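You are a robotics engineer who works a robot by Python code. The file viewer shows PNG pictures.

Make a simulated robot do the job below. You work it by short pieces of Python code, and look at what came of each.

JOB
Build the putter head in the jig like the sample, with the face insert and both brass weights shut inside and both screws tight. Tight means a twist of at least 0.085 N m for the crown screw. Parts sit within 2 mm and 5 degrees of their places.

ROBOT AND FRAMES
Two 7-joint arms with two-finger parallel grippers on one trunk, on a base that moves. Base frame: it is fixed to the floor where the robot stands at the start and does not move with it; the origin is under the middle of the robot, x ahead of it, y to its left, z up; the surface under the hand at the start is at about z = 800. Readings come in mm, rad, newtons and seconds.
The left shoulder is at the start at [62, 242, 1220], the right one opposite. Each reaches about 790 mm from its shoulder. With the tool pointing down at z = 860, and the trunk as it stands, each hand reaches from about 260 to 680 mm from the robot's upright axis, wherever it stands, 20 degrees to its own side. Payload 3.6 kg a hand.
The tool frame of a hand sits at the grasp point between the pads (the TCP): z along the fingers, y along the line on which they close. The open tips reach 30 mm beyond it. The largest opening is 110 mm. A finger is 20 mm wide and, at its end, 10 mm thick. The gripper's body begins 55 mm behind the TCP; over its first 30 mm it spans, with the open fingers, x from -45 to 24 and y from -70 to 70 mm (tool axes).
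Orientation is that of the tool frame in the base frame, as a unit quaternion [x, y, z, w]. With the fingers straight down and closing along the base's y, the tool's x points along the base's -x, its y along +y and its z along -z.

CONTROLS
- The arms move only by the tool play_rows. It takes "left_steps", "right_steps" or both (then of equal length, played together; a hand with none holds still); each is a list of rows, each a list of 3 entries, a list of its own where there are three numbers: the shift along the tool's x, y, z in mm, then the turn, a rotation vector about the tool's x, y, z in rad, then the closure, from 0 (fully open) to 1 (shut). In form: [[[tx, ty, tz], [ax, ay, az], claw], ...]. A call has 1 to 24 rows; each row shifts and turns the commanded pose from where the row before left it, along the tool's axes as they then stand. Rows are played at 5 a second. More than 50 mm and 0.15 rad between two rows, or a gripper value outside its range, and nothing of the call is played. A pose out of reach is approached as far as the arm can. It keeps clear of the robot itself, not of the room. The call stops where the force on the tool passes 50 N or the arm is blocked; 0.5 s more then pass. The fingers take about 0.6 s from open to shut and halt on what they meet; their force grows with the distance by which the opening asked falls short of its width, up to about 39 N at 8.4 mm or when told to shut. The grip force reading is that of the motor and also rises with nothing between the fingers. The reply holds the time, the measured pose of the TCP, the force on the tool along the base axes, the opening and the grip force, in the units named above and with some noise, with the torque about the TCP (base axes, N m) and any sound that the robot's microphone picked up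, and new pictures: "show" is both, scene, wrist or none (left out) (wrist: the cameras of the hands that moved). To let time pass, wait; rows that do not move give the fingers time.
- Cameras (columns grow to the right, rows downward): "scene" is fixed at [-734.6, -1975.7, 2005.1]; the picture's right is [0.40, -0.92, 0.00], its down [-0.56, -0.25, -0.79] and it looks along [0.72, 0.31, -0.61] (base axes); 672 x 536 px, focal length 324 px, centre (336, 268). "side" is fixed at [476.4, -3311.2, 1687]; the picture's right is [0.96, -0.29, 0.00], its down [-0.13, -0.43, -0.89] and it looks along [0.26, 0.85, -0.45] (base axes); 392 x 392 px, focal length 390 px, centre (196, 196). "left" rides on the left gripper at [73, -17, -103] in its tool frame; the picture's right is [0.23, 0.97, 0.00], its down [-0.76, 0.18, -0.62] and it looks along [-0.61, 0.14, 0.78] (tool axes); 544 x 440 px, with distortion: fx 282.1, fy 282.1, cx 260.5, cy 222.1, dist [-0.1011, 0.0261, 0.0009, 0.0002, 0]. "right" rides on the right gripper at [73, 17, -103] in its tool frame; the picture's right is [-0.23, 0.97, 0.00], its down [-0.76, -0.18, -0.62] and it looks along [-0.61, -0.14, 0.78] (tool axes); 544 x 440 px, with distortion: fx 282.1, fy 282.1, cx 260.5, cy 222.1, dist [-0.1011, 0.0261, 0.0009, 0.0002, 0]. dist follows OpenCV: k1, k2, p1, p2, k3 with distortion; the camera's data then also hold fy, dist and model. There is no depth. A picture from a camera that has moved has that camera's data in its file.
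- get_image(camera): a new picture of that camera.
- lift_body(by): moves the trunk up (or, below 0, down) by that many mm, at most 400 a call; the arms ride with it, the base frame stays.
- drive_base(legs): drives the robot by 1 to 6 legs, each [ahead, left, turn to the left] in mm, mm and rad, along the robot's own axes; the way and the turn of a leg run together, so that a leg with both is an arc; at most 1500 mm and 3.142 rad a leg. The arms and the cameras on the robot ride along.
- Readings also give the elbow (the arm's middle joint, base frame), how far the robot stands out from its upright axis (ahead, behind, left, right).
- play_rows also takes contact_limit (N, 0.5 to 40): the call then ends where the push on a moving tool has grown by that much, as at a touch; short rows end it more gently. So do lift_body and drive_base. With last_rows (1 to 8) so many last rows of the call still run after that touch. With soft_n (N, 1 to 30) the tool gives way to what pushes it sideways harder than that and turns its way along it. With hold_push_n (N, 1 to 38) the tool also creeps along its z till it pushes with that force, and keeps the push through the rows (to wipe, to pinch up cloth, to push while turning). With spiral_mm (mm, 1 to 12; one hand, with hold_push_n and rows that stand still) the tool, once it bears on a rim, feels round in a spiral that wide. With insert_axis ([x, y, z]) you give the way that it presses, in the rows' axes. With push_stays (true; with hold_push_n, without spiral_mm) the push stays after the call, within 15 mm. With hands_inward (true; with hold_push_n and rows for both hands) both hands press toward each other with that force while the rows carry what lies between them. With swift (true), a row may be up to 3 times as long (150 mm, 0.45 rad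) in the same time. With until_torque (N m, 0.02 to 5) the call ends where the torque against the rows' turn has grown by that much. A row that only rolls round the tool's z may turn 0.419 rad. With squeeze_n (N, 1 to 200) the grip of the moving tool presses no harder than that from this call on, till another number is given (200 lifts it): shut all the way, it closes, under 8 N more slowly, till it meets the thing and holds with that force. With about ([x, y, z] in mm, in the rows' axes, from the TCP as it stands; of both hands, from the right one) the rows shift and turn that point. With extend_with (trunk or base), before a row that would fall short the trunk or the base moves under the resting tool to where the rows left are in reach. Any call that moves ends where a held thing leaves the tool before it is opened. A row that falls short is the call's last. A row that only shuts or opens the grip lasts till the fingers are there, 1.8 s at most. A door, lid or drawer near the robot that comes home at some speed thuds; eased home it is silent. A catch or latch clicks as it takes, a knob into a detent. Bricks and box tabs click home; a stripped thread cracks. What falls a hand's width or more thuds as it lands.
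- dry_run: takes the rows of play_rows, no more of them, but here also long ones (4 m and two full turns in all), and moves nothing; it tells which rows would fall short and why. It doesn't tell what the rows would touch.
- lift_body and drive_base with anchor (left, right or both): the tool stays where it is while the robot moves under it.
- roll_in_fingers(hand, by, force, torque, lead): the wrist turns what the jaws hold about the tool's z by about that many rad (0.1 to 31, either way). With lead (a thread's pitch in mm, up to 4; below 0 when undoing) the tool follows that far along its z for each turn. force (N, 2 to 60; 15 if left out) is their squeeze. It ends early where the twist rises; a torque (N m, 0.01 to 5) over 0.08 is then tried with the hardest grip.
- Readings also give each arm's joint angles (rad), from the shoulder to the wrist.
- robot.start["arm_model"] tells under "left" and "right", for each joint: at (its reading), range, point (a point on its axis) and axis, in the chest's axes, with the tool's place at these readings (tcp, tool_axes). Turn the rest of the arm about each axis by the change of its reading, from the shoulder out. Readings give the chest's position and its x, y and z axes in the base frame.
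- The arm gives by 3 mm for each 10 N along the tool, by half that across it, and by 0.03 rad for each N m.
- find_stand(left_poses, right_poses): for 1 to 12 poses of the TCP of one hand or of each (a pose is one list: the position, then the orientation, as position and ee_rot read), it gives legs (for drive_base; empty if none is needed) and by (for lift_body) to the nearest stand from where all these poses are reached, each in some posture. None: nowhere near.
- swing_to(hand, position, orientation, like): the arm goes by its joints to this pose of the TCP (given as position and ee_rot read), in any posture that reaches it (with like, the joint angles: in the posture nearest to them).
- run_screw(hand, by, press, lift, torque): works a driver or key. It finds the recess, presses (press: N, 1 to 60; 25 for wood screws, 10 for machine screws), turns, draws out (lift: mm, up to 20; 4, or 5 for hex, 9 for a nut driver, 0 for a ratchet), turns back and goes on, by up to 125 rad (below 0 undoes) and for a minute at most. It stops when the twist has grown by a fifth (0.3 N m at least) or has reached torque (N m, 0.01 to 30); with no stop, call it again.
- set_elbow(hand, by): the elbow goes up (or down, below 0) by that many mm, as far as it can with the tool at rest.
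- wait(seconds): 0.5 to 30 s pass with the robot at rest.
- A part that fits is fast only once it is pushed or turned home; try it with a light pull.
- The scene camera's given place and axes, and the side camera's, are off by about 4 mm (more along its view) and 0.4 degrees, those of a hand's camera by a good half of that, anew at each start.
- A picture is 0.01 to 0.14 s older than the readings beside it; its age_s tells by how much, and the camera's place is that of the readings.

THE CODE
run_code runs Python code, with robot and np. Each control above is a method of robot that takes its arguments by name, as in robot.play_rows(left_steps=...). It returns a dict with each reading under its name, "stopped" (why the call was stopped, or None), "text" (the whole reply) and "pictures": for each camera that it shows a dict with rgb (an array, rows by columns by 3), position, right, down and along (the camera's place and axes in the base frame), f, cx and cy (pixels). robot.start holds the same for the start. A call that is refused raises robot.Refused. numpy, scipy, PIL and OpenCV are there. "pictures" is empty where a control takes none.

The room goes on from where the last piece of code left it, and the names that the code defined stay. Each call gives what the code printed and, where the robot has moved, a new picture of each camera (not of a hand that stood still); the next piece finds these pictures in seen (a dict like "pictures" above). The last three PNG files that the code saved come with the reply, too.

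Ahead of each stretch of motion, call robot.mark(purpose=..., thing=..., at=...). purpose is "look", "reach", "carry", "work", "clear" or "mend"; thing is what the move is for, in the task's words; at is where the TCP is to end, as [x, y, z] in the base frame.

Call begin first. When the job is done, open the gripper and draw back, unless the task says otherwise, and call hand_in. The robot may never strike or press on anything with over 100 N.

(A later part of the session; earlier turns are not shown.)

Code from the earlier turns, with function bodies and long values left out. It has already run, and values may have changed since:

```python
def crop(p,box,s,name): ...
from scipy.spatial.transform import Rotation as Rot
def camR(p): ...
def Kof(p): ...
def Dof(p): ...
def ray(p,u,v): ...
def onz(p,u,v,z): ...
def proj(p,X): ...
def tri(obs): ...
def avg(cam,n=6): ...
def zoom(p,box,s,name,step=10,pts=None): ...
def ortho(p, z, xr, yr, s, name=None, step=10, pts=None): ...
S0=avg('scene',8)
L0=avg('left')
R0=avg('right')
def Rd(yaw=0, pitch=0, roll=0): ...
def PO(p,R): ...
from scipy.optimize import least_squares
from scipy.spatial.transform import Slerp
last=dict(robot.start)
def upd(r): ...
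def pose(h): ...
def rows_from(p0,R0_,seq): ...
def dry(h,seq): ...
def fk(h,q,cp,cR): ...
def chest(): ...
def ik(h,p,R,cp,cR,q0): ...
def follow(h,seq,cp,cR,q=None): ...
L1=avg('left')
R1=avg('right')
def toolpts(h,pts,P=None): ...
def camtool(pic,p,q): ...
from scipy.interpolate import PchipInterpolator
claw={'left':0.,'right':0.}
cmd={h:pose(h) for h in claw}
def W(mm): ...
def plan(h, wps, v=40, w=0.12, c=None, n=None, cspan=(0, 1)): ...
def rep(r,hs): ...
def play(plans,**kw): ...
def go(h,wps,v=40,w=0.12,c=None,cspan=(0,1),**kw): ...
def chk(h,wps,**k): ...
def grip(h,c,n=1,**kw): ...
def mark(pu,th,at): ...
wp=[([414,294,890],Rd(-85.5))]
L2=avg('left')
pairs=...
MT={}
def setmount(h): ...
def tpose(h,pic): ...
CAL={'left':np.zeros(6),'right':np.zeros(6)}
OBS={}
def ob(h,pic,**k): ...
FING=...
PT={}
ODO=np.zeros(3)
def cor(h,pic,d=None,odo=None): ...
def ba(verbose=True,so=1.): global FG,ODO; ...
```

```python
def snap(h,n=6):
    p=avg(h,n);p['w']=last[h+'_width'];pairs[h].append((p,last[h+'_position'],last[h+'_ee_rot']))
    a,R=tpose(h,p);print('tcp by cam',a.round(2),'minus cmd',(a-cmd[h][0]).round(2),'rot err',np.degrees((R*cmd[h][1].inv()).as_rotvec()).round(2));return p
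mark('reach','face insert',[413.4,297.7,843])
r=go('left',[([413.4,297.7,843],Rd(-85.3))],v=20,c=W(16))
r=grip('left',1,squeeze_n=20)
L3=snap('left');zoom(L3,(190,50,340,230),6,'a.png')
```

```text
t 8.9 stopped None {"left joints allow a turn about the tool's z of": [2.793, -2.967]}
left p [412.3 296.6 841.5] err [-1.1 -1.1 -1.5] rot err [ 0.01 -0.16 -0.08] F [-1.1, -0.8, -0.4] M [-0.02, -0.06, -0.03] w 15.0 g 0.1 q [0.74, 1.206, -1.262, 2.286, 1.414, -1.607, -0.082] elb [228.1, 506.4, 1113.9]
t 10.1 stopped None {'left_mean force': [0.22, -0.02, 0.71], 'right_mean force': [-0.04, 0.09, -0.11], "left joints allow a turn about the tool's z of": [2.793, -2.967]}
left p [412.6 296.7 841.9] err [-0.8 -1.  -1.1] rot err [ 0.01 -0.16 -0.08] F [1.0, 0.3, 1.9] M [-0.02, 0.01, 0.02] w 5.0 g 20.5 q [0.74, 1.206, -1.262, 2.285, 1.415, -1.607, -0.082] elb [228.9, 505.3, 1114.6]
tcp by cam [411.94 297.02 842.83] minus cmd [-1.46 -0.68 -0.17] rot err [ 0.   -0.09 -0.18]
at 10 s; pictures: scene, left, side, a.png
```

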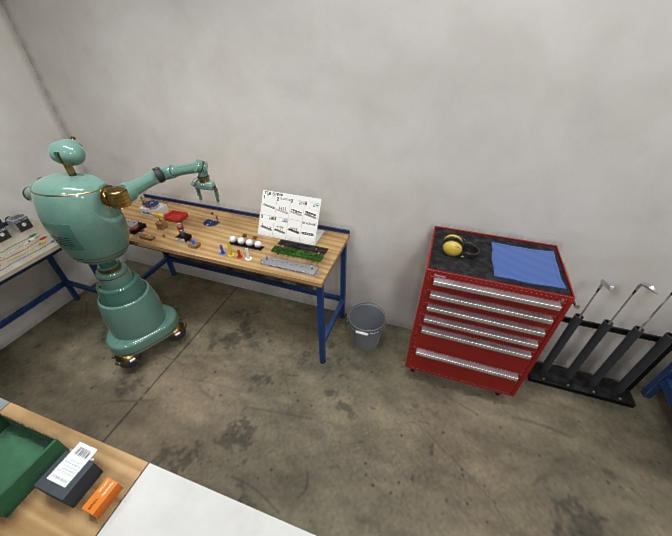

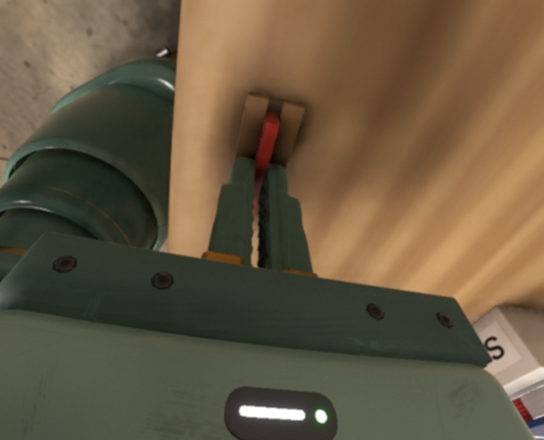

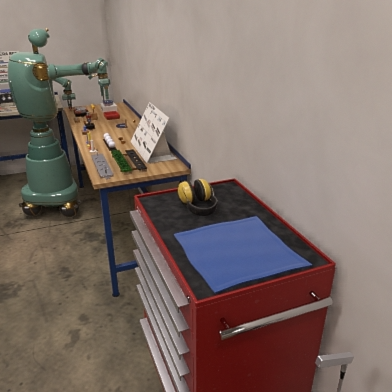

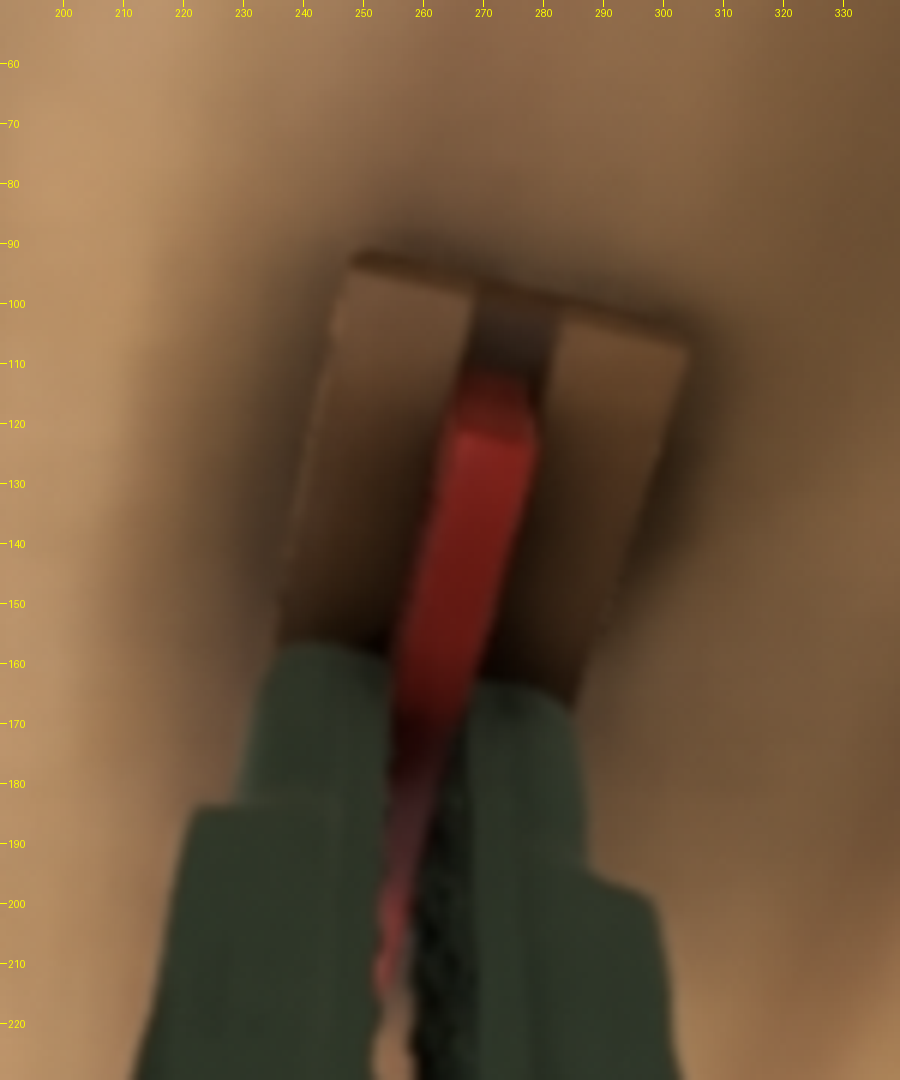

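```python
ob('left',L3,r1=(304.3,108),r2=(247.3,93.7));ba(['pkR','pkL','r1','r2','i1'])
c=cor('left',L0)
for n,uv in dict(fr=(171,112),br=(171,116.6),bl=(227,124.3),cR=(151.5,106),cL=(246.5,119),lR=(176,109),lL=(223.5,115.7),hR=(180.3,129.4),hL=(216.4,134.2)).items(): print(n,onz(c,*uv,850.5).round(1))
a=onz(c,171,116.6,850.5);b=onz(c,227,124.3,850.5);slot=(a+b)/2-3.4*np.array([np.cos(.08),np.sin(.08),0]);print(slot)
wp=[([412.8,297.7,868],None),([425,262,915],None),([slot[0],slot[1]+15,918],None),([slot[0],slot[1],903],Rd(-85.4))]
chk('left',wp,v=25)
mark('carry','face insert',[slot[0],slot[1],882])
r=go('left',wp,v=25)
L4=snap('left');zoom(L4,(210,50,400,230),6,'a.png')
```

```text
L [0.21 2.79 0.68] [ 0.36 -0.01 -0.12] R [-0. -0. -0.] [ 0.  0. -0.] fing [-0.32  0.57 -0.03] odo [-0.0408  0.9999  0.002 ] cost 20.9 36 sd [0.6  0.47 0.87] [2.3 2.3 3. ]
fing res [ 0.1 -0.1  0.2  0.3  0.1  0.   0.2  0.3 -0.1 -0.  -0.3 -0.   0.1 -0.4]
pkR [512.7 102.8 850.6] [0.7 0.9 2.4] [0.3, 0.2]
pkL [509.3 146.4 849.7] [0.7 0.7 2.3] [0.1, 0.1]
i1 [413.7 329.6 817.9] [0.2 0.4 1.4] [0.4, 0.3, 0.1]
r1 [423.7 337.2 806.4] [0.3 0.3 1.4] [0.3, 0.4, 0.4, 0.1]
r2 [395.9 334.9 805.9] [0.2 0.4 1.6] [0.5, 0.5, 0.5]
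fr [464.3  88.  850.5]
br [469.8  88.3 850.5]
bl [464.5 154.9 850.5]
cR [462.   64.9 850.5]
cL [453.  176.3 850.5]
lR [459.5  93.6 850.5]
lL [455.2 149.2 850.5]
hR [483.2 100.4 850.5]
hL [479.6 144.3 850.5]
[463.7660701  121.33580432 850.5       ]
left 12 every row is in reach
t 12.9 stopped None {"left joints allow a turn about the tool's z of": [3.84, -2.443]}
left p [463.  122.1 902.1] err [-0.8  0.8 -0.9] rot err [0.   0.   0.02] F [0.2, 0.2, -0.5] M [0.03, 0.01, -0.01] w 5.0 g 20.2 q [1.08, 0.593, -1.424, 2.236, 1.775, -2.115, 0.634] elb [386.4, 400.7, 1064.1]
tcp by cam [462.58 122.98 901.26] minus cmd [-1.18  1.64 -1.74] rot err [ 0.13 -0.06 -0.01]
at 13 s; pictures: scene, left, side, a.png
```

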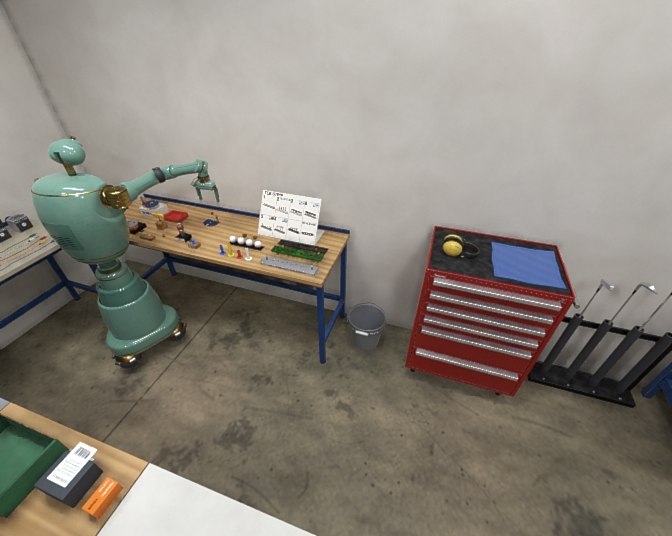

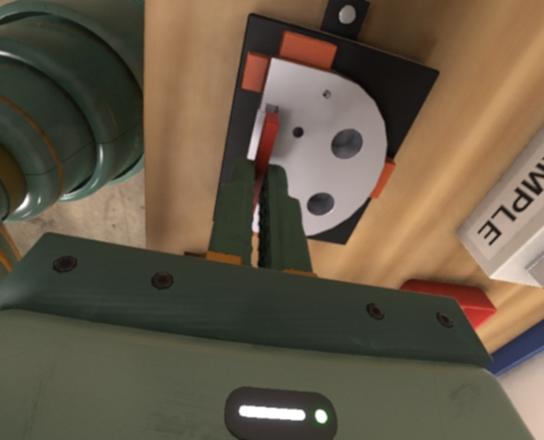

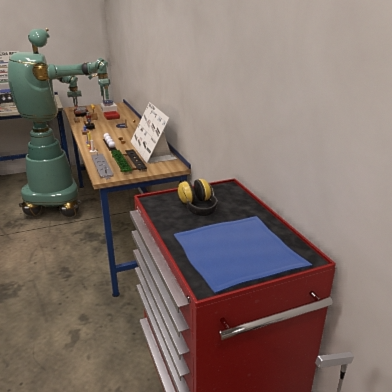

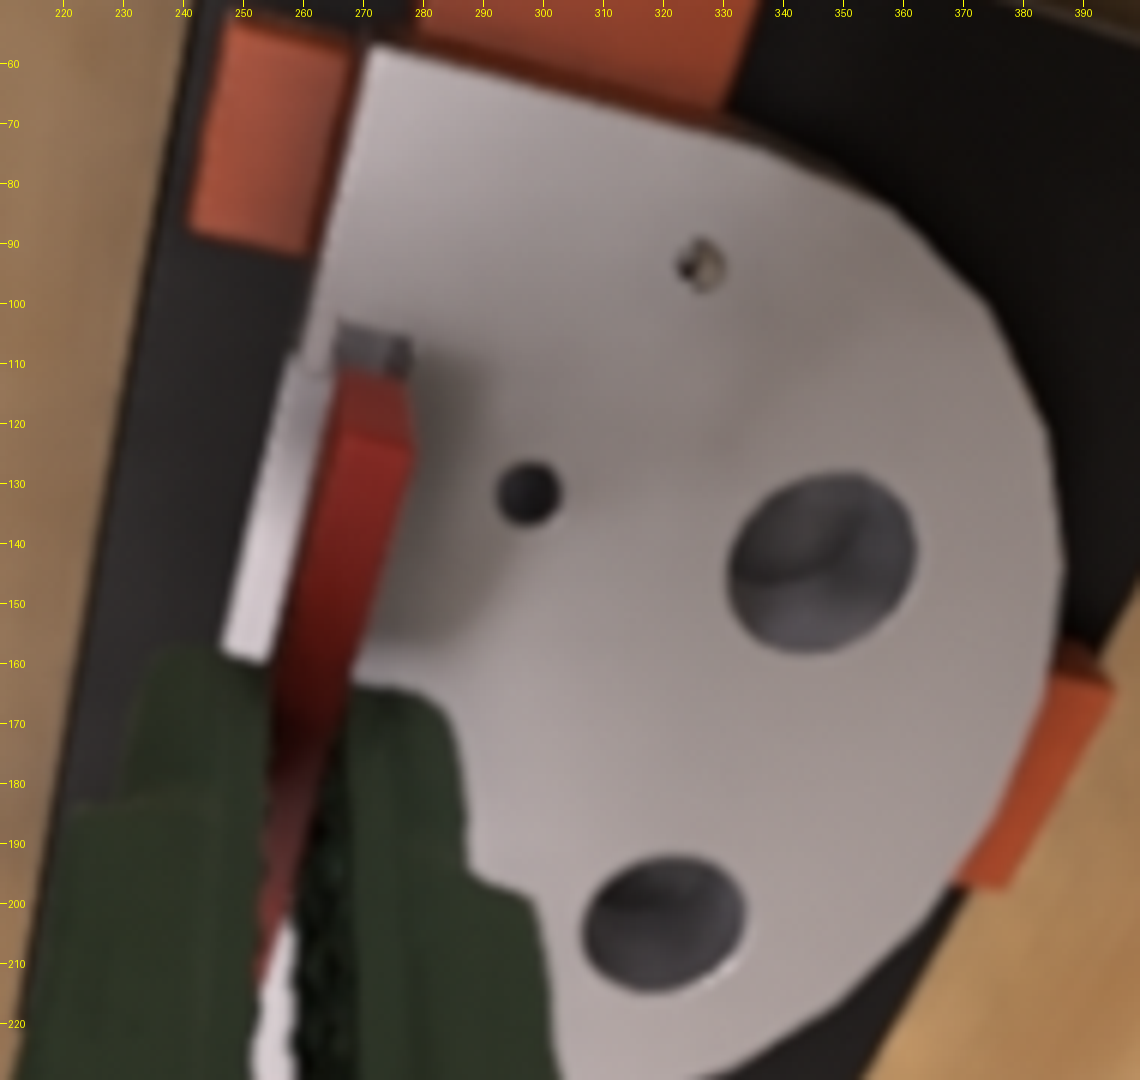

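```python
from scipy.ndimage import map_coordinates,gaussian_filter1d
def fitcirc(c,X,r,span=1.5,sign=0,ang=(0,360),chan=None,fixr=False):
    g=c['rgb'].astype(float).mean(2) if chan is None else c['rgb'].astype(float)@np.array(chan)
    X=np.array(X,float)
    for it in range(3):
        pts=[]
        for a in np.radians(np.arange(ang[0],ang[1],8)):
            rr=np.linspace(max(r-span,.2),r+span,61);Q=X+np.c_[rr*np.cos(a),rr*np.sin(a),0*rr];uv=proj(c,Q)
            d=gaussian_filter1d(map_coordinates(g,[uv[:,1],uv[:,0]],order=3),2,order=1,mode='nearest');d=np.abs(d) if sign==0 else d*sign
            pts.append(Q[np.argmax(d),:2])
        pts=np.array(pts);r0=r
        s=least_squares(lambda x:np.linalg.norm(pts-x[:2],axis=1)-(r0 if fixr else x[2]),np.r_[X[:2],r],loss='soft_l1',f_scale=.15);X[:2]=s.x[:2];r=s.x[2]
    return X,r,float(np.median(np.abs(s.fun)))
def obc(h,pic,n,uv,z,r,**k):
    c=cor(h,pic);X,rr,e=fitcirc(c,onz(c,*uv,z),r,**k);u=proj(c,X)[0]
    OBS[n]=[o for o in OBS.get(n,[]) if o[1] is not pic]+[(h,pic,*u)];print(n,u.round(2),X.round(2),round(rr,2),round(e,2))
obc('left',L4,'pkL',(346.3,143.3),849,9,sign=1);obc('left',L4,'pkR',(320,203.4),849,9,sign=1);obc('left',L4,'hL',(297.6,131.6),849,3,sign=1)
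ob('left',L0,hL=(216.4,134.2),hR=(180.3,129.4),cL=(246.5,119),cR=(151.5,106),bl=(227,124.3))
ob('left',L4,cL=(271,56.7),bl=(278.7,105.7))
zoom(L4,(310,0,450,90),8,'a.png');zoom(L4,(245,90,295,140),20,'b.png',step=5)
```

```text
pkL [346.43 143.91] [509.12 148.57 849.  ] 9.25 0.06
pkR [320.12 203.85] [512.5  105.07 849.  ] 9.11 0.1
hL [297.65 131.88] [479.45 146.14 849.  ] 3.04 0.05
at 13 s; pictures: a.png, b.png
```

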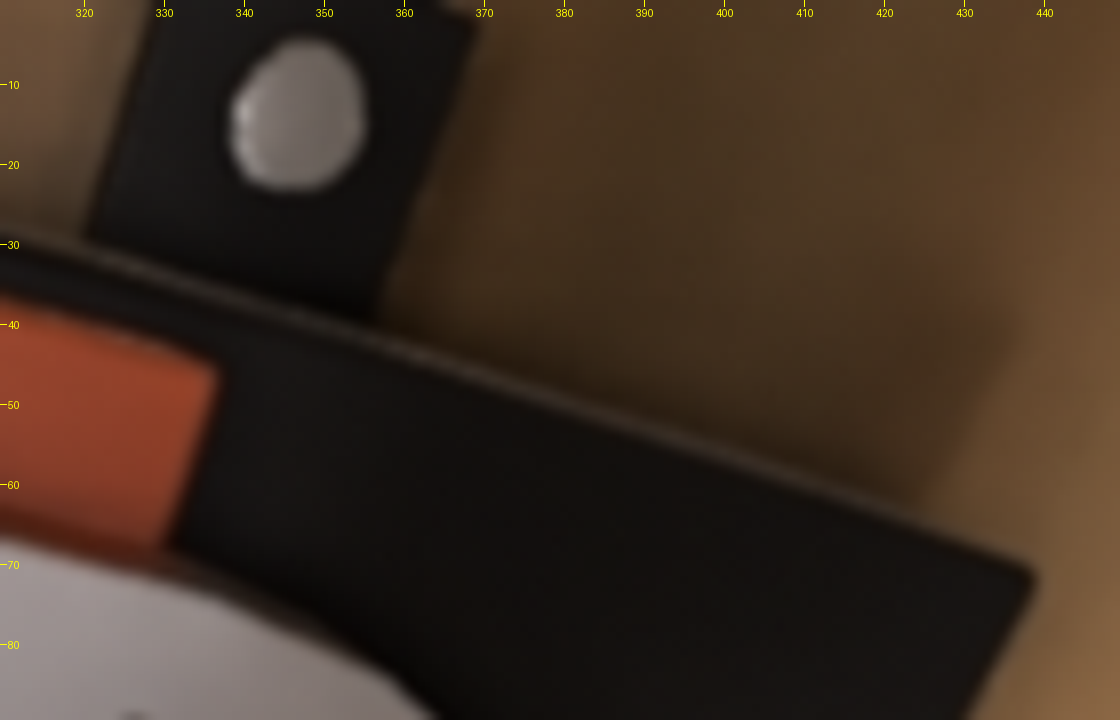

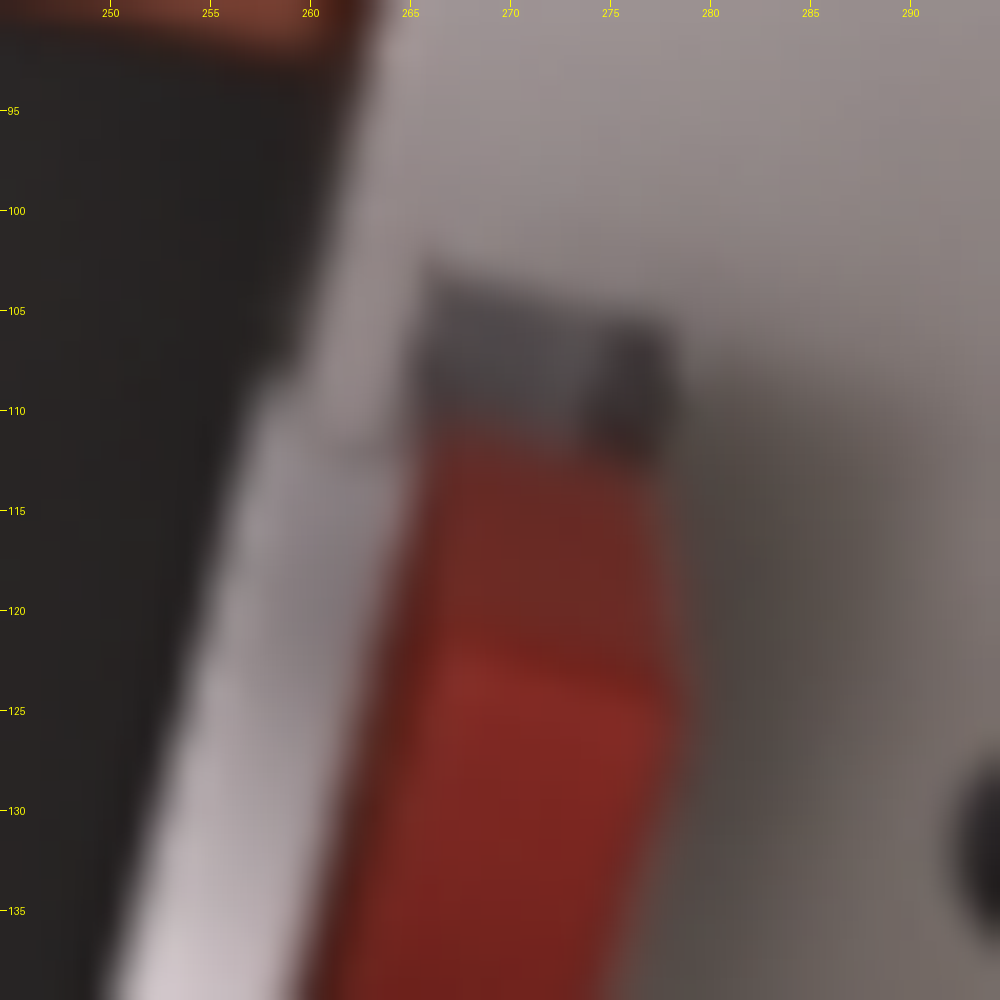

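```python
ob('left',L4,jc=(439.8,70.8),ear=(369.5,2))
from scipy.sparse import lil_matrix
PN={}
def cor(h,pic,d=None,odo=None,pn=None):
    d=CAL[h] if d is None else d;odo=ODO if odo is None else odo;pn=PN.get(id(pic),np.zeros(6)) if pn is None else pn
    p,R=tpose(h,pic);p=p+pn[:3];R=Rot.from_rotvec(pn[3:])*R
    if pic.get('stand',1)==0:
        B=Rot.from_euler('z',odo[2]);p=B.apply(p)+[odo[0],odo[1],0];R=B*R
    q=dict(pic);q['position']=p+R.apply(MT[h][0]+d[:3]);q['tcp']=(p,R)
    M=(R*Rot.from_rotvec(d[3:])*MT[h][1]).as_matrix();q['right'],q['down'],q['along']=M.T;return q
SAMEZ=[['pkL','pkR','hL','hR','cL','cR','bl'],['i1','i2','i3','i4'],['r1','r2','r4']]
def ba(verbose=True,sp=.5,sr=.0012):
    global FG,ODO
    names=[n for n in OBS if len(OBS[n])>1];pics={}
    for n in names:
        for h,p,u,v in OBS[n]: pics.setdefault(id(p),(h,p,[],[]));pics[id(p)][2].append(names.index(n));pics[id(p)][3].append((u,v))
    ids=list(pics);K=18+6*len(ids)
    x0=np.r_[CAL['left'],CAL['right'],0,0,0,ODO,np.concatenate([PN.get(i,np.zeros(6)) for i in ids]),np.concatenate([PT[n] if n in PT else tri([(p,u,v) for h,p,u,v in OBS[n]])[0] for n in names])]
    sig=np.r_[[2.3,2.3,3,.004,.004,.004]*2,.7,.7,.7,2.5,2.5,.005,([sp]*3+[sr]*3)*len(ids)]
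    def f(x):
        d={'left':x[:6],'right':x[6:12]};X=x[K:].reshape(-1,3);e=[x[:K]/sig]
        tc={}
        for h in d:
            M=(Rot.from_rotvec(d[h][3:])*MT[h][1]).as_matrix();tc[h]=dict(L0,position=MT[h][0]+d[h][:3],right=M[:,0],down=M[:,1],along=M[:,2])
        for h,p,sx,sy,w,u,v in FING: e.append((proj(tc[h],[sx*(10+x[12]),sy*(w/2+x[13]),30+x[14]])[0]-[u,v])/.5)
        for j,i in enumerate(ids):
            h,p,ix,uv=pics[i];e.append(((proj(cor(h,p,d[h],x[15:18],x[18+6*j:24+6*j]),X[ix])-uv)/.35).ravel())
        for g in SAMEZ:
            z=X[[names.index(n) for n in g if n in names],2]
            if len(z): e.append((z-z.mean())/.15)
        return np.concatenate(e)
    s=least_squares(f,x0,x_scale='jac',loss='soft_l1',f_scale=3,max_nfev=25);x=s.x
    CAL['left']=x[:6];CAL['right']=x[6:12];FG=x[12:15];ODO=x[15:18]
    for j,i in enumerate(ids): PN[i]=x[18+6*j:24+6*j]
    sd=np.sqrt(np.diag(np.linalg.inv(s.jac.T@s.jac)))
    print('L',x[:3].round(2),np.degrees(x[3:6]).round(2),'R',x[6:9].round(2),np.degrees(x[9:12]).round(2),'fing',FG.round(2),'odo',ODO.round(4),'cost',round(2*s.cost,1),len(s.fun)-len(x),'sd',sd[:3].round(2),sd[6:9].round(2))
    nm={id(v):k for k,v in globals().items() if isinstance(v,dict) and k[0] in 'LR'}
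    print({nm.get(i):PN[i][:3].round(1).tolist() for i in ids})
    for i,n in enumerate(names):
        PT[n]=x[K+3*i:K+3+3*i]
        if verbose is True or (verbose and n in verbose): print(n,PT[n].round(1),sd[K+3*i:K+3+3*i].round(1),[round(float(np.linalg.norm(proj(cor(h,p),PT[n])[0]-[u,v])),1) for h,p,u,v in OBS[n]])
ba()
def intool(c,X): return c['tcp'][1].inv().apply(np.array(X)-c['tcp'][0])
def toolz(c,u,v,z):
    o,d=ray(c,u,v);o=intool(c,o);d=c['tcp'][1].inv().apply(d);return o+d*(z-o[2])/d[2]
c=cor('left',L4);ZB=PT['pkL'][2]
print('slot',[intool(c,onz(c,u,v,ZB)).round(2) for u,v in[(265.7,102.5),(278.8,105.6)]])
zt=cor('left',L3)['tcp'][0][2]-PT['i1'][2]
print('ins top',[toolz(c,u,v,zt).round(2) for u,v in[(266.6,121.2),(279.3,124)]])
for hh in(16,18,20): print('ins bot',[toolz(c,u,v,zt+hh).round(2) for u,v in[(265.7,110.5),(276.7,113)]])
print('yaw line',intool(c,PT['pkL'])-intool(c,PT['pkR']),intool(c,PT['cL']),intool(c,onz(c,259.5,108,ZB)))
```

```text
L [0.3  1.51 0.94] [-0.1  -0.08 -0.26] R [ 0.  0. -0.] [ 0. -0.  0.] fing [-0.32  0.57 -0.05] odo [-5.5680e-01  1.3991e+00  6.0000e-04] cost 27.7 59 sd [0.48 0.45 0.85] [2.3 2.3 3. ]
{'L0': [-0.0, 0.1, 0.1], 'L1': [-0.3, 0.2, -0.2], 'L4': [0.2, -0.5, 0.2], 'L2': [-0.3, 0.4, -0.2], 'L3': [0.5, -0.1, 0.1]}
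pkR [512.6 104.8 850.2] [0.6 0.7 1.4] [0.0, 0.3, 0.3]
pkL [509.1 148.3 850.2] [0.5 0.6 1.4] [0.1, 0.1, 0.1]
jc [550.4 201.1 827.2] [0.8 0.5 1.8] [0.3, 0.1, 0.1]
bolt [490.3 208.5 807.4] [0.6 0.6 2.2] [0.1, 0.1]
ear [501.1 219.  803. ] [0.6 0.5 2.2] [0.2, 0.1, 0.2]
i1 [413.3 330.6 820.8] [0.4 0.4 1.2] [0.4, 0.4, 0.2]
i2 [407.4 330.1 820.9] [0.4 0.4 1.2] [0.5, 0.6, 0.2]
i3 [412.8 264.8 820.8] [0.4 0.5 1.2] [0.3, 0.1]
i4 [418.8 265.4 820.9] [0.4 0.5 1.2] [0.2, 0.1]
r1 [423.2 338.  809.9] [0.4 0.4 1.3] [0.2, 0.3, 0.3, 0.2]
r2 [395.9 335.7 809.9] [0.4 0.4 1.3] [0.1, 0.2, 0.2]
r4 [430.1 260.3 809.9] [0.4 0.6 1.2] [0.1, 0.1]
hL [479.5 145.9 850.2] [0.5 0.6 1.4] [0.1, 0.2]
cL [452.8 177.4 850.2] [0.4 0.5 1.4] [0.4, 0.2]
bl [464.5 156.2 850.2] [0.4 0.5 1.4] [0.2, 0.1]
slot [array([33.37, -2.81, 51.33]), array([33.43,  4.34, 51.34])]
ins top [array([33.2 , -2.83, 22.07]), array([33.29,  2.98, 22.07])]
ins bot [array([33.09, -2.95, 38.07]), array([33.16,  2.6 , 38.07])]
ins bot [array([32.51, -2.78, 40.07]), array([32.59,  2.86, 40.07])]
ins bot [array([31.94, -2.6 , 42.07]), array([32.01,  3.11, 42.07])]
yaw line [43.64503939 -0.07878409  0.06447338] [55.46189846 -5.57966211 51.340801  ] [29.80576883 -5.32557084 51.31888603]
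at 13 s; pictures: none, as the robot has not moved
```

```python
def rel(h,d,tool=True): 
    p,R=cmd[h];return p+(R.apply(d) if tool else np.array(d))
r=go('left',[(rel('left',[-.45,.7,8.5]),None)],v=4,contact_limit=4)
L5=snap('left');c=cor('left',L5)
obc('left',L5,'pkL',proj(c,PT['pkL'])[0],ZB,9,sign=1);obc('left',L5,'pkR',proj(c,PT['pkR'])[0],ZB,9,sign=1);obc('left',L5,'hL',proj(c,PT['hL'])[0],ZB,3,sign=1)
ba(['pkL','pkR','hL']);ZB=PT['pkL'][2];c=cor('left',L5);c4=cor('left',L4)
print('slot',[intool(c,onz(c4,u,v,ZB)).round(2) for u,v in[(265.7,102.5),(278.8,105.6)]],intool(c,PT['pkL'])-intool(c,PT['pkR']))
zoom(L5,(245,90,295,140),20,'b.png',step=5)
```

```text
t 14.3 stopped None {"left joints allow a turn about the tool's z of": [3.84, -2.443]}
left p [464.1 121.1 892.3] err [-0.4  0.2 -2.2] rot err [0.   0.   0.02] F [-0.4, -0.2, -0.2] M [0.03, 0.02, 0.0] w 5.0 g 20.6 q [1.056, 0.592, -1.424, 2.218, 1.738, -2.101, 0.607] elb [383.4, 397.8, 1061.3]
tcp by cam [463.52 122.89 893.12] minus cmd [-0.98  1.95 -1.38] rot err [ 0.   -0.07  0.09]
pkL [349.62 150.24] [509.56 148.5  850.22] 9.24 0.05
pkR [321.83 211.66] [513.2  105.04 850.22] 9.13 0.09
hL [298.67 137.69] [479.88 146.1  850.22] 3.1 0.05
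L [0.28 1.44 1.02] [-0.12 -0.09 -0.29] R [ 0. -0. -0.] [ 0. -0.  0.] fing [-0.32  0.56 -0.05] odo [-4.4620e-01  1.3025e+00  8.0000e-04] cost 28.7 65 sd [0.48 0.44 0.85] [2.3 2.3 3. ]
{'L0': [-0.0, 0.1, 0.0], 'L1': [-0.2, 0.2, -0.2], 'L4': [0.3, -0.4, 0.3], 'L5': [-0.3, -0.2, -0.1], 'L2': [-0.3, 0.4, -0.2], 'L3': [0.5, -0.1, 0.1]}
pkR [512.8 104.9 850.3] [0.5 0.7 1.3] [0.1, 0.3, 0.3, 0.1]
pkL [509.2 148.4 850.3] [0.5 0.5 1.3] [0.1, 0.1, 0.1, 0.0]
hL [479.6 146.  850.3] [0.4 0.5 1.3] [0.0, 0.2, 0.1]
slot [array([33.35, -3.13, 42.74]), array([33.4 ,  4.01, 42.75])] [ 4.36056592e+01 -4.80815698e-02 -1.78540826e-02]
at 14 s; pictures: scene, left, side, b.png
```

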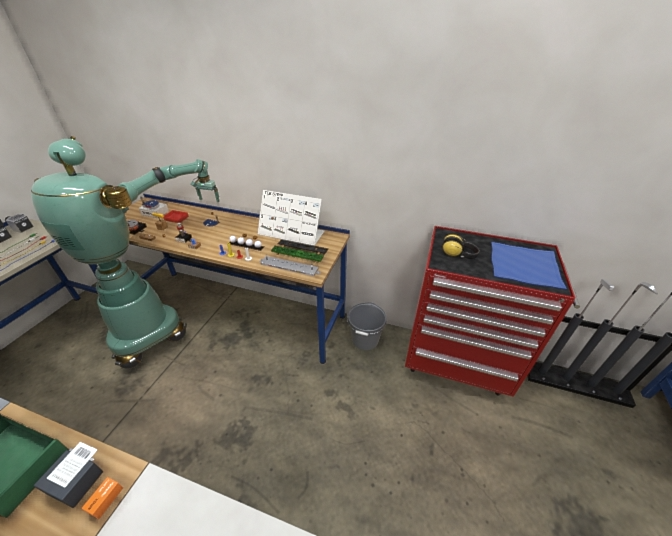

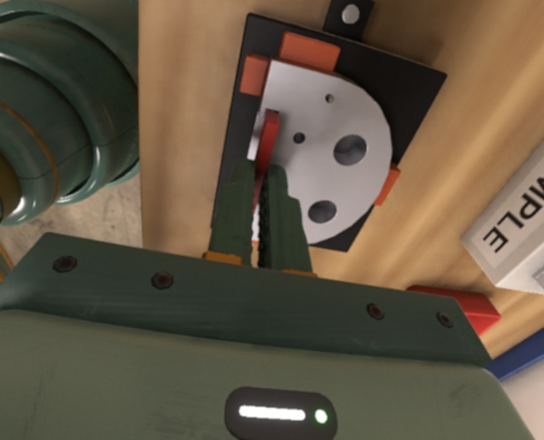

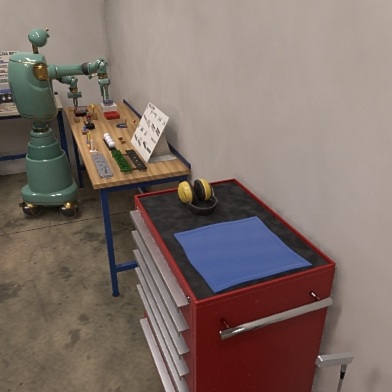

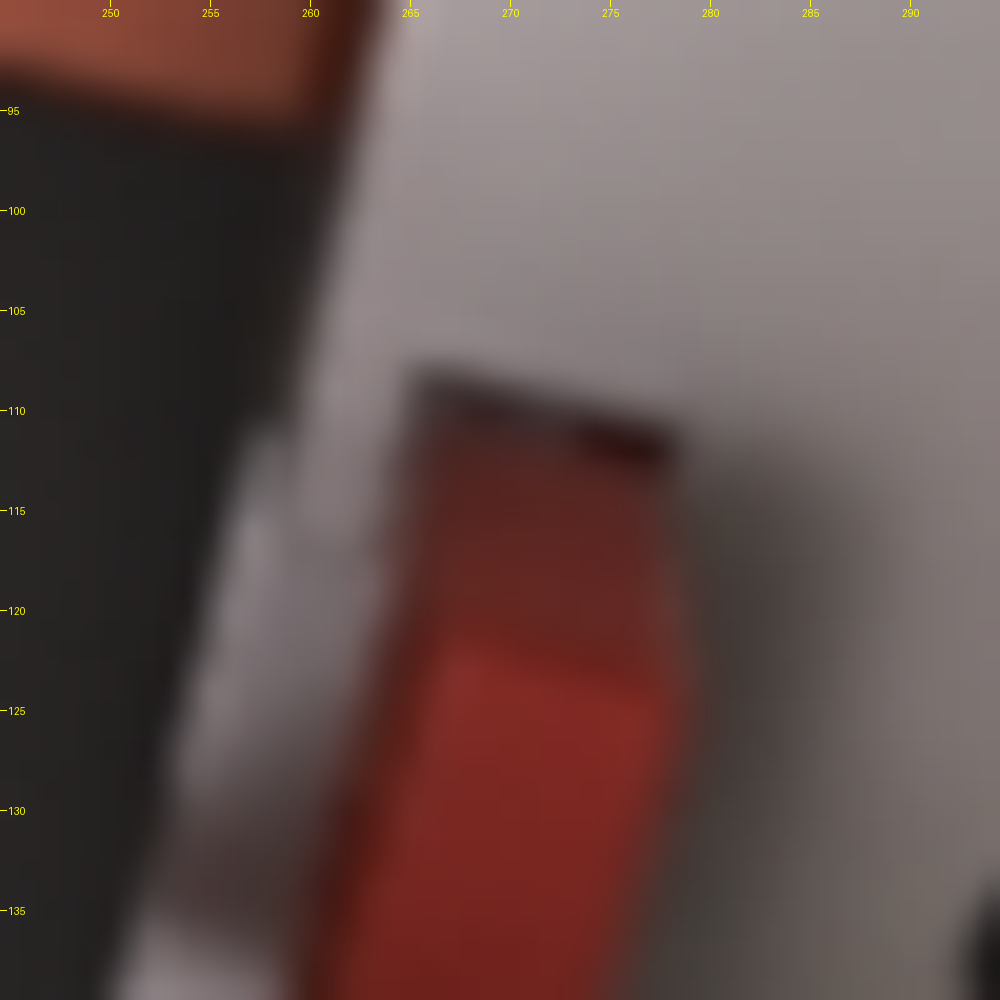

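```python
r=go('left',[(rel('left',[-.2,.3,2.5]),None),(rel('left',[-.2,.3,11.5]),None)],v=3,contact_limit=4)
L6=snap('left');zoom(L6,(225,80,315,180),10,'b.png',step=5)
```

```text
t 15.8 stopped None {"left joints allow a turn about the tool's z of": [3.84, -2.443]}
left p [463.6 120.5 882.1] err [-1.2 -0.3 -0.9] rot err [ 0.01 -0.16  0.02] F [-0.4, 0.6, 0.5] M [0.01, -0.01, 0.04] w 5.0 g 20.4 q [1.026, 0.588, -1.428, 2.197, 1.696, -2.086, 0.581] elb [381.3, 394.1, 1053.9]
tcp by cam [463.79 121.08 881.83] minus cmd [-1.02  0.31 -1.17] rot err [ 0.08 -0.08 -0.03]
at 16 s; pictures: scene, left, side, b.png
```

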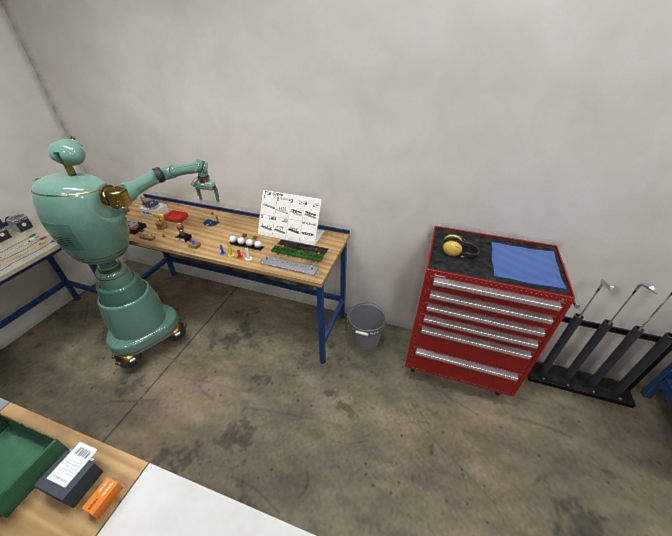

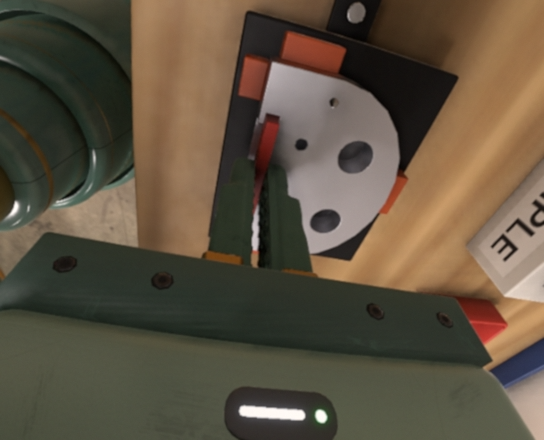

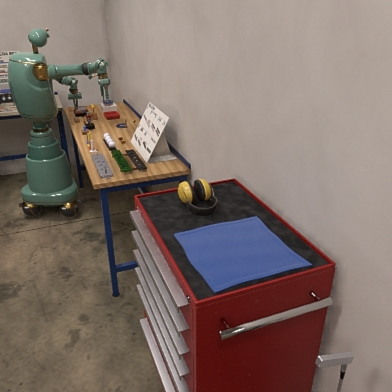

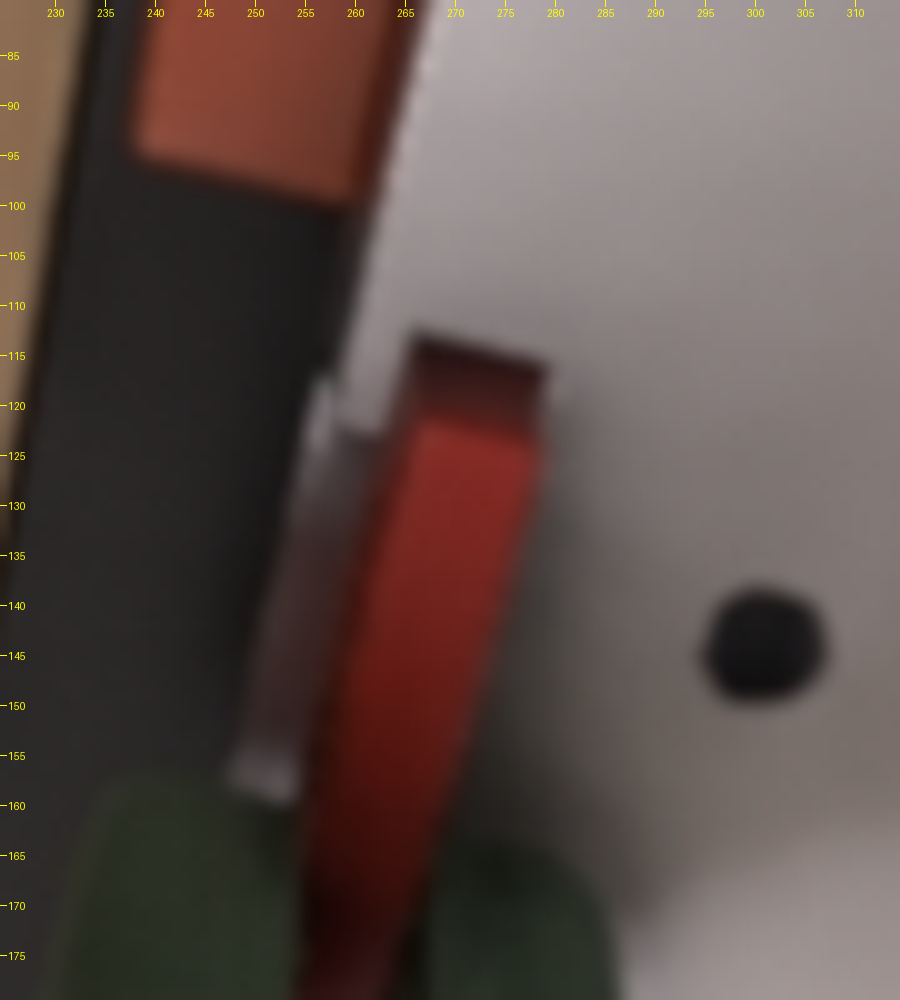

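```python
mark('clear','face insert',cmd['left'][0])
r=grip('left',W(16))
L7=snap('left');zoom(L7,(205,80,335,260),6,'b.png',step=10)
```

```text
t 16.4 stopped None {'left_mean force': [0.0, 0.51, -0.06], 'right_mean force': [-0.12, 0.17, -0.12], "left joints allow a turn about the tool's z of": [3.84, -2.443]}
left p [464.  120.4 881.7] err [-0.8 -0.4 -1.3] rot err [0.   0.   0.02] F [-0.6, -1.1, 0.1] M [0.0, 0.04, -0.04] w 15.9 g 0.2 q [1.026, 0.588, -1.426, 2.196, 1.695, -2.084, 0.579] elb [381.3, 394.1, 1053.9]
tcp by cam [464.15 121.07 881.42] minus cmd [-0.67  0.31 -1.58] rot err [ 0.08 -0.06 -0.02]
at 16 s; pictures: scene, left, side, b.png
```

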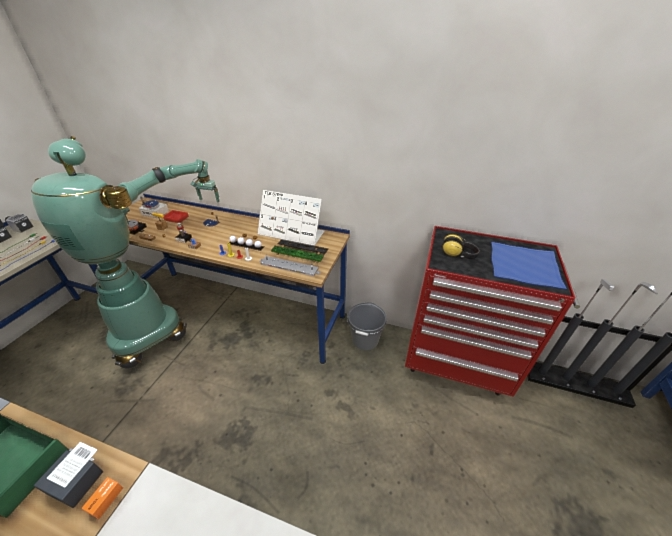

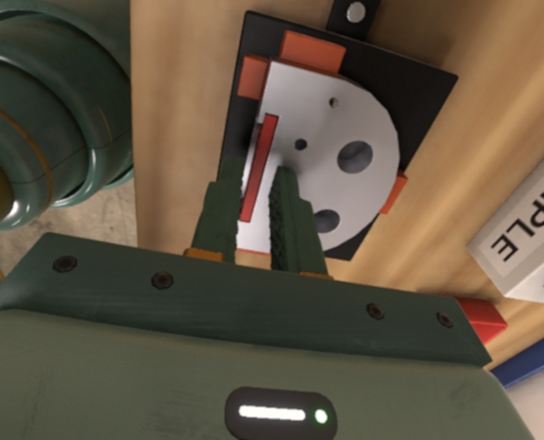

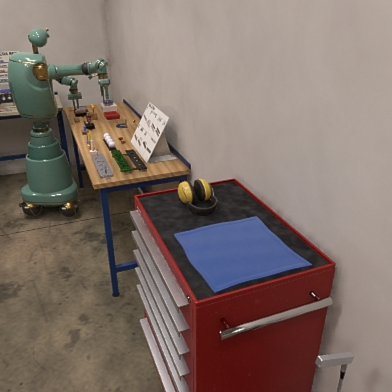

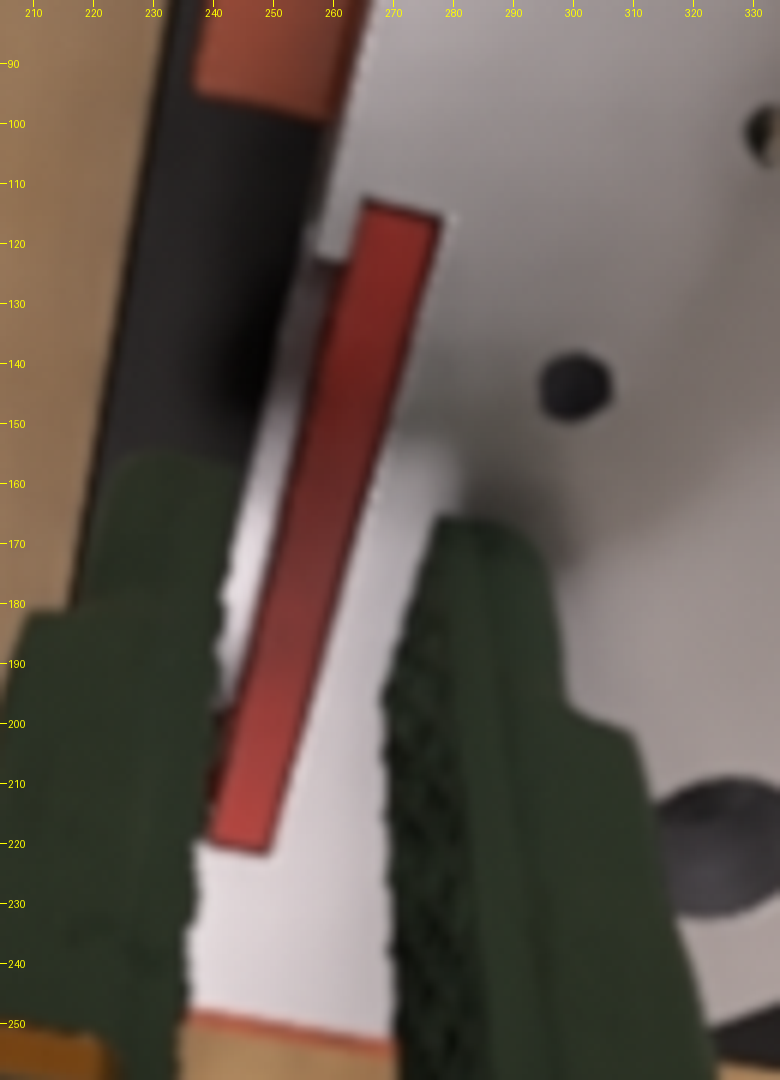

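```python
wl=[(rel('left',[0,0,40],False),None),([480,360,1000],Rd(-85,20))]
chk('left',wl)
print('hosel base R1',onz(R1,344.5,170,806),'S0',onz(S0,217.5,221.7,806),'w2 S0',onz(S0,211.6,212.7,808))
w2=onz(S0,211.6,212.7,808)+onz(R1,344.5,170,806)-onz(S0,217.5,221.7,806);print(w2)
wr=[([w2[0]-40,w2[1],925],Rd(4,25))]
chk('right',wr+[([w2[0]-8,w2[1],838],Rd(4,25))])
```

```text
left 11 every row is in reach
hosel base R1 [ 808.63788511 -368.7897422   806.        ] S0 [ 837.45981759 -340.19526704  806.        ] w2 S0 [ 927.24719573 -209.97460291  808.        ]
[ 898.42526325 -238.56907807  808.        ]
right 14 every row is in reach
at 16 s; pictures: scene, side
```

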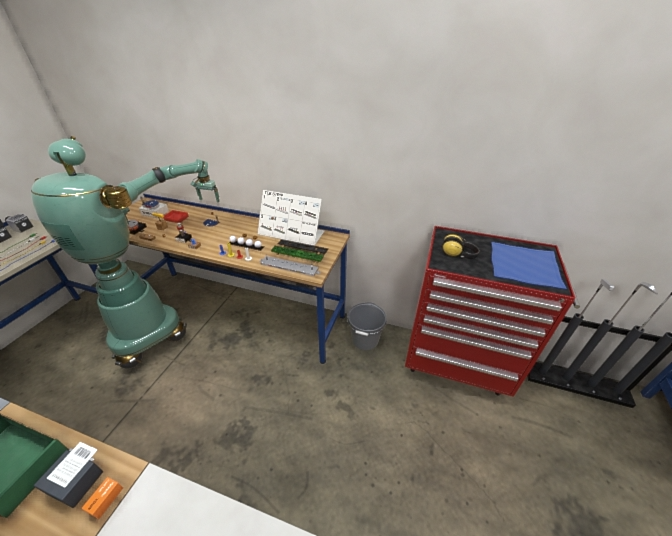

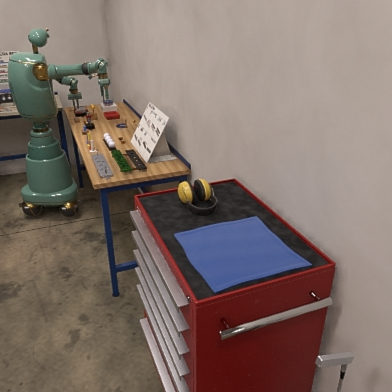

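```python
mark('clear','face insert',wl[-1][0])
r=go('left',wl,c=W(60),cspan=(.2,1))
L8=snap('left')
mark('reach','brass weight',[890,-238,838])
r=go('right',[([780,-342,995],Rd(6,15))],c=W(70))
R2=snap('right')
r=go('right',[([862,-240,912],Rd(4,25))],c=W(44))
R3=snap('right')
zoom(R2,(150,20,380,200),5,'a.png');zoom(R3,(180,90,340,230),7,'b.png')
```

```text
t 19.2 stopped None {"left joints allow a turn about the tool's z of": [3.142, -3.491]}
left p [479.3 361.7 999.7] err [-0.7  1.7 -0.3] rot err [-0.14  0.    0.18] F [0.4, 0.1, 0.2] M [0.0, -0.02, -0.03] w 60.6 g 0.1 q [0.89, 1.407, -0.843, 2.063, 2.25, -1.67, -0.564] elb [200.7, 525.4, 1183.0]
tcp by cam [479.55 361.66 998.63] minus cmd [-0.45  1.66 -1.37] rot err [-0.18  0.03 -0.04]
t 22.0 stopped None {"right joints allow a turn about the tool's z of": [1.571, -4.363]}
right p [ 778.9 -342.4  994.8] err [-1.1 -0.4 -0.2] rot err [-0.07  0.15 -0.23] F [0.6, 0.8, -0.2] M [0.0, -0.01, 0.0] w 68.9 g 0.1 q [1.262, -0.312, 1.096, 1.55, 1.482, 2.138, 1.447] elb [536.4, -144.3, 1103.9]
tcp by cam [ 779.84 -343.62  995.06] minus cmd [-0.16 -1.62  0.06] rot err [-0.04  0.24 -0.23]
t 23.8 stopped None {"right joints allow a turn about the tool's z of": [0.873, -5.76]}
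right p [ 862.  -241.2  910.9] err [ 0.  -1.2 -1.1] rot err [0.02 0.15 0.11] F [-0.3, -0.1, 0.4] M [0.01, -0.03, 0.0] w 43.0 g 0.0 q [0.984, -0.234, 0.674, 1.196, 2.145, 1.691, 2.217] elb [508.0, -164.9, 1036.3]
tcp by cam [ 861.92 -239.97  911.6 ] minus cmd [-0.08  0.03 -0.4 ] rot err [0.08 0.11 0.1 ]
at 24 s; pictures: scene, right, left, side, a.png, b.png
```

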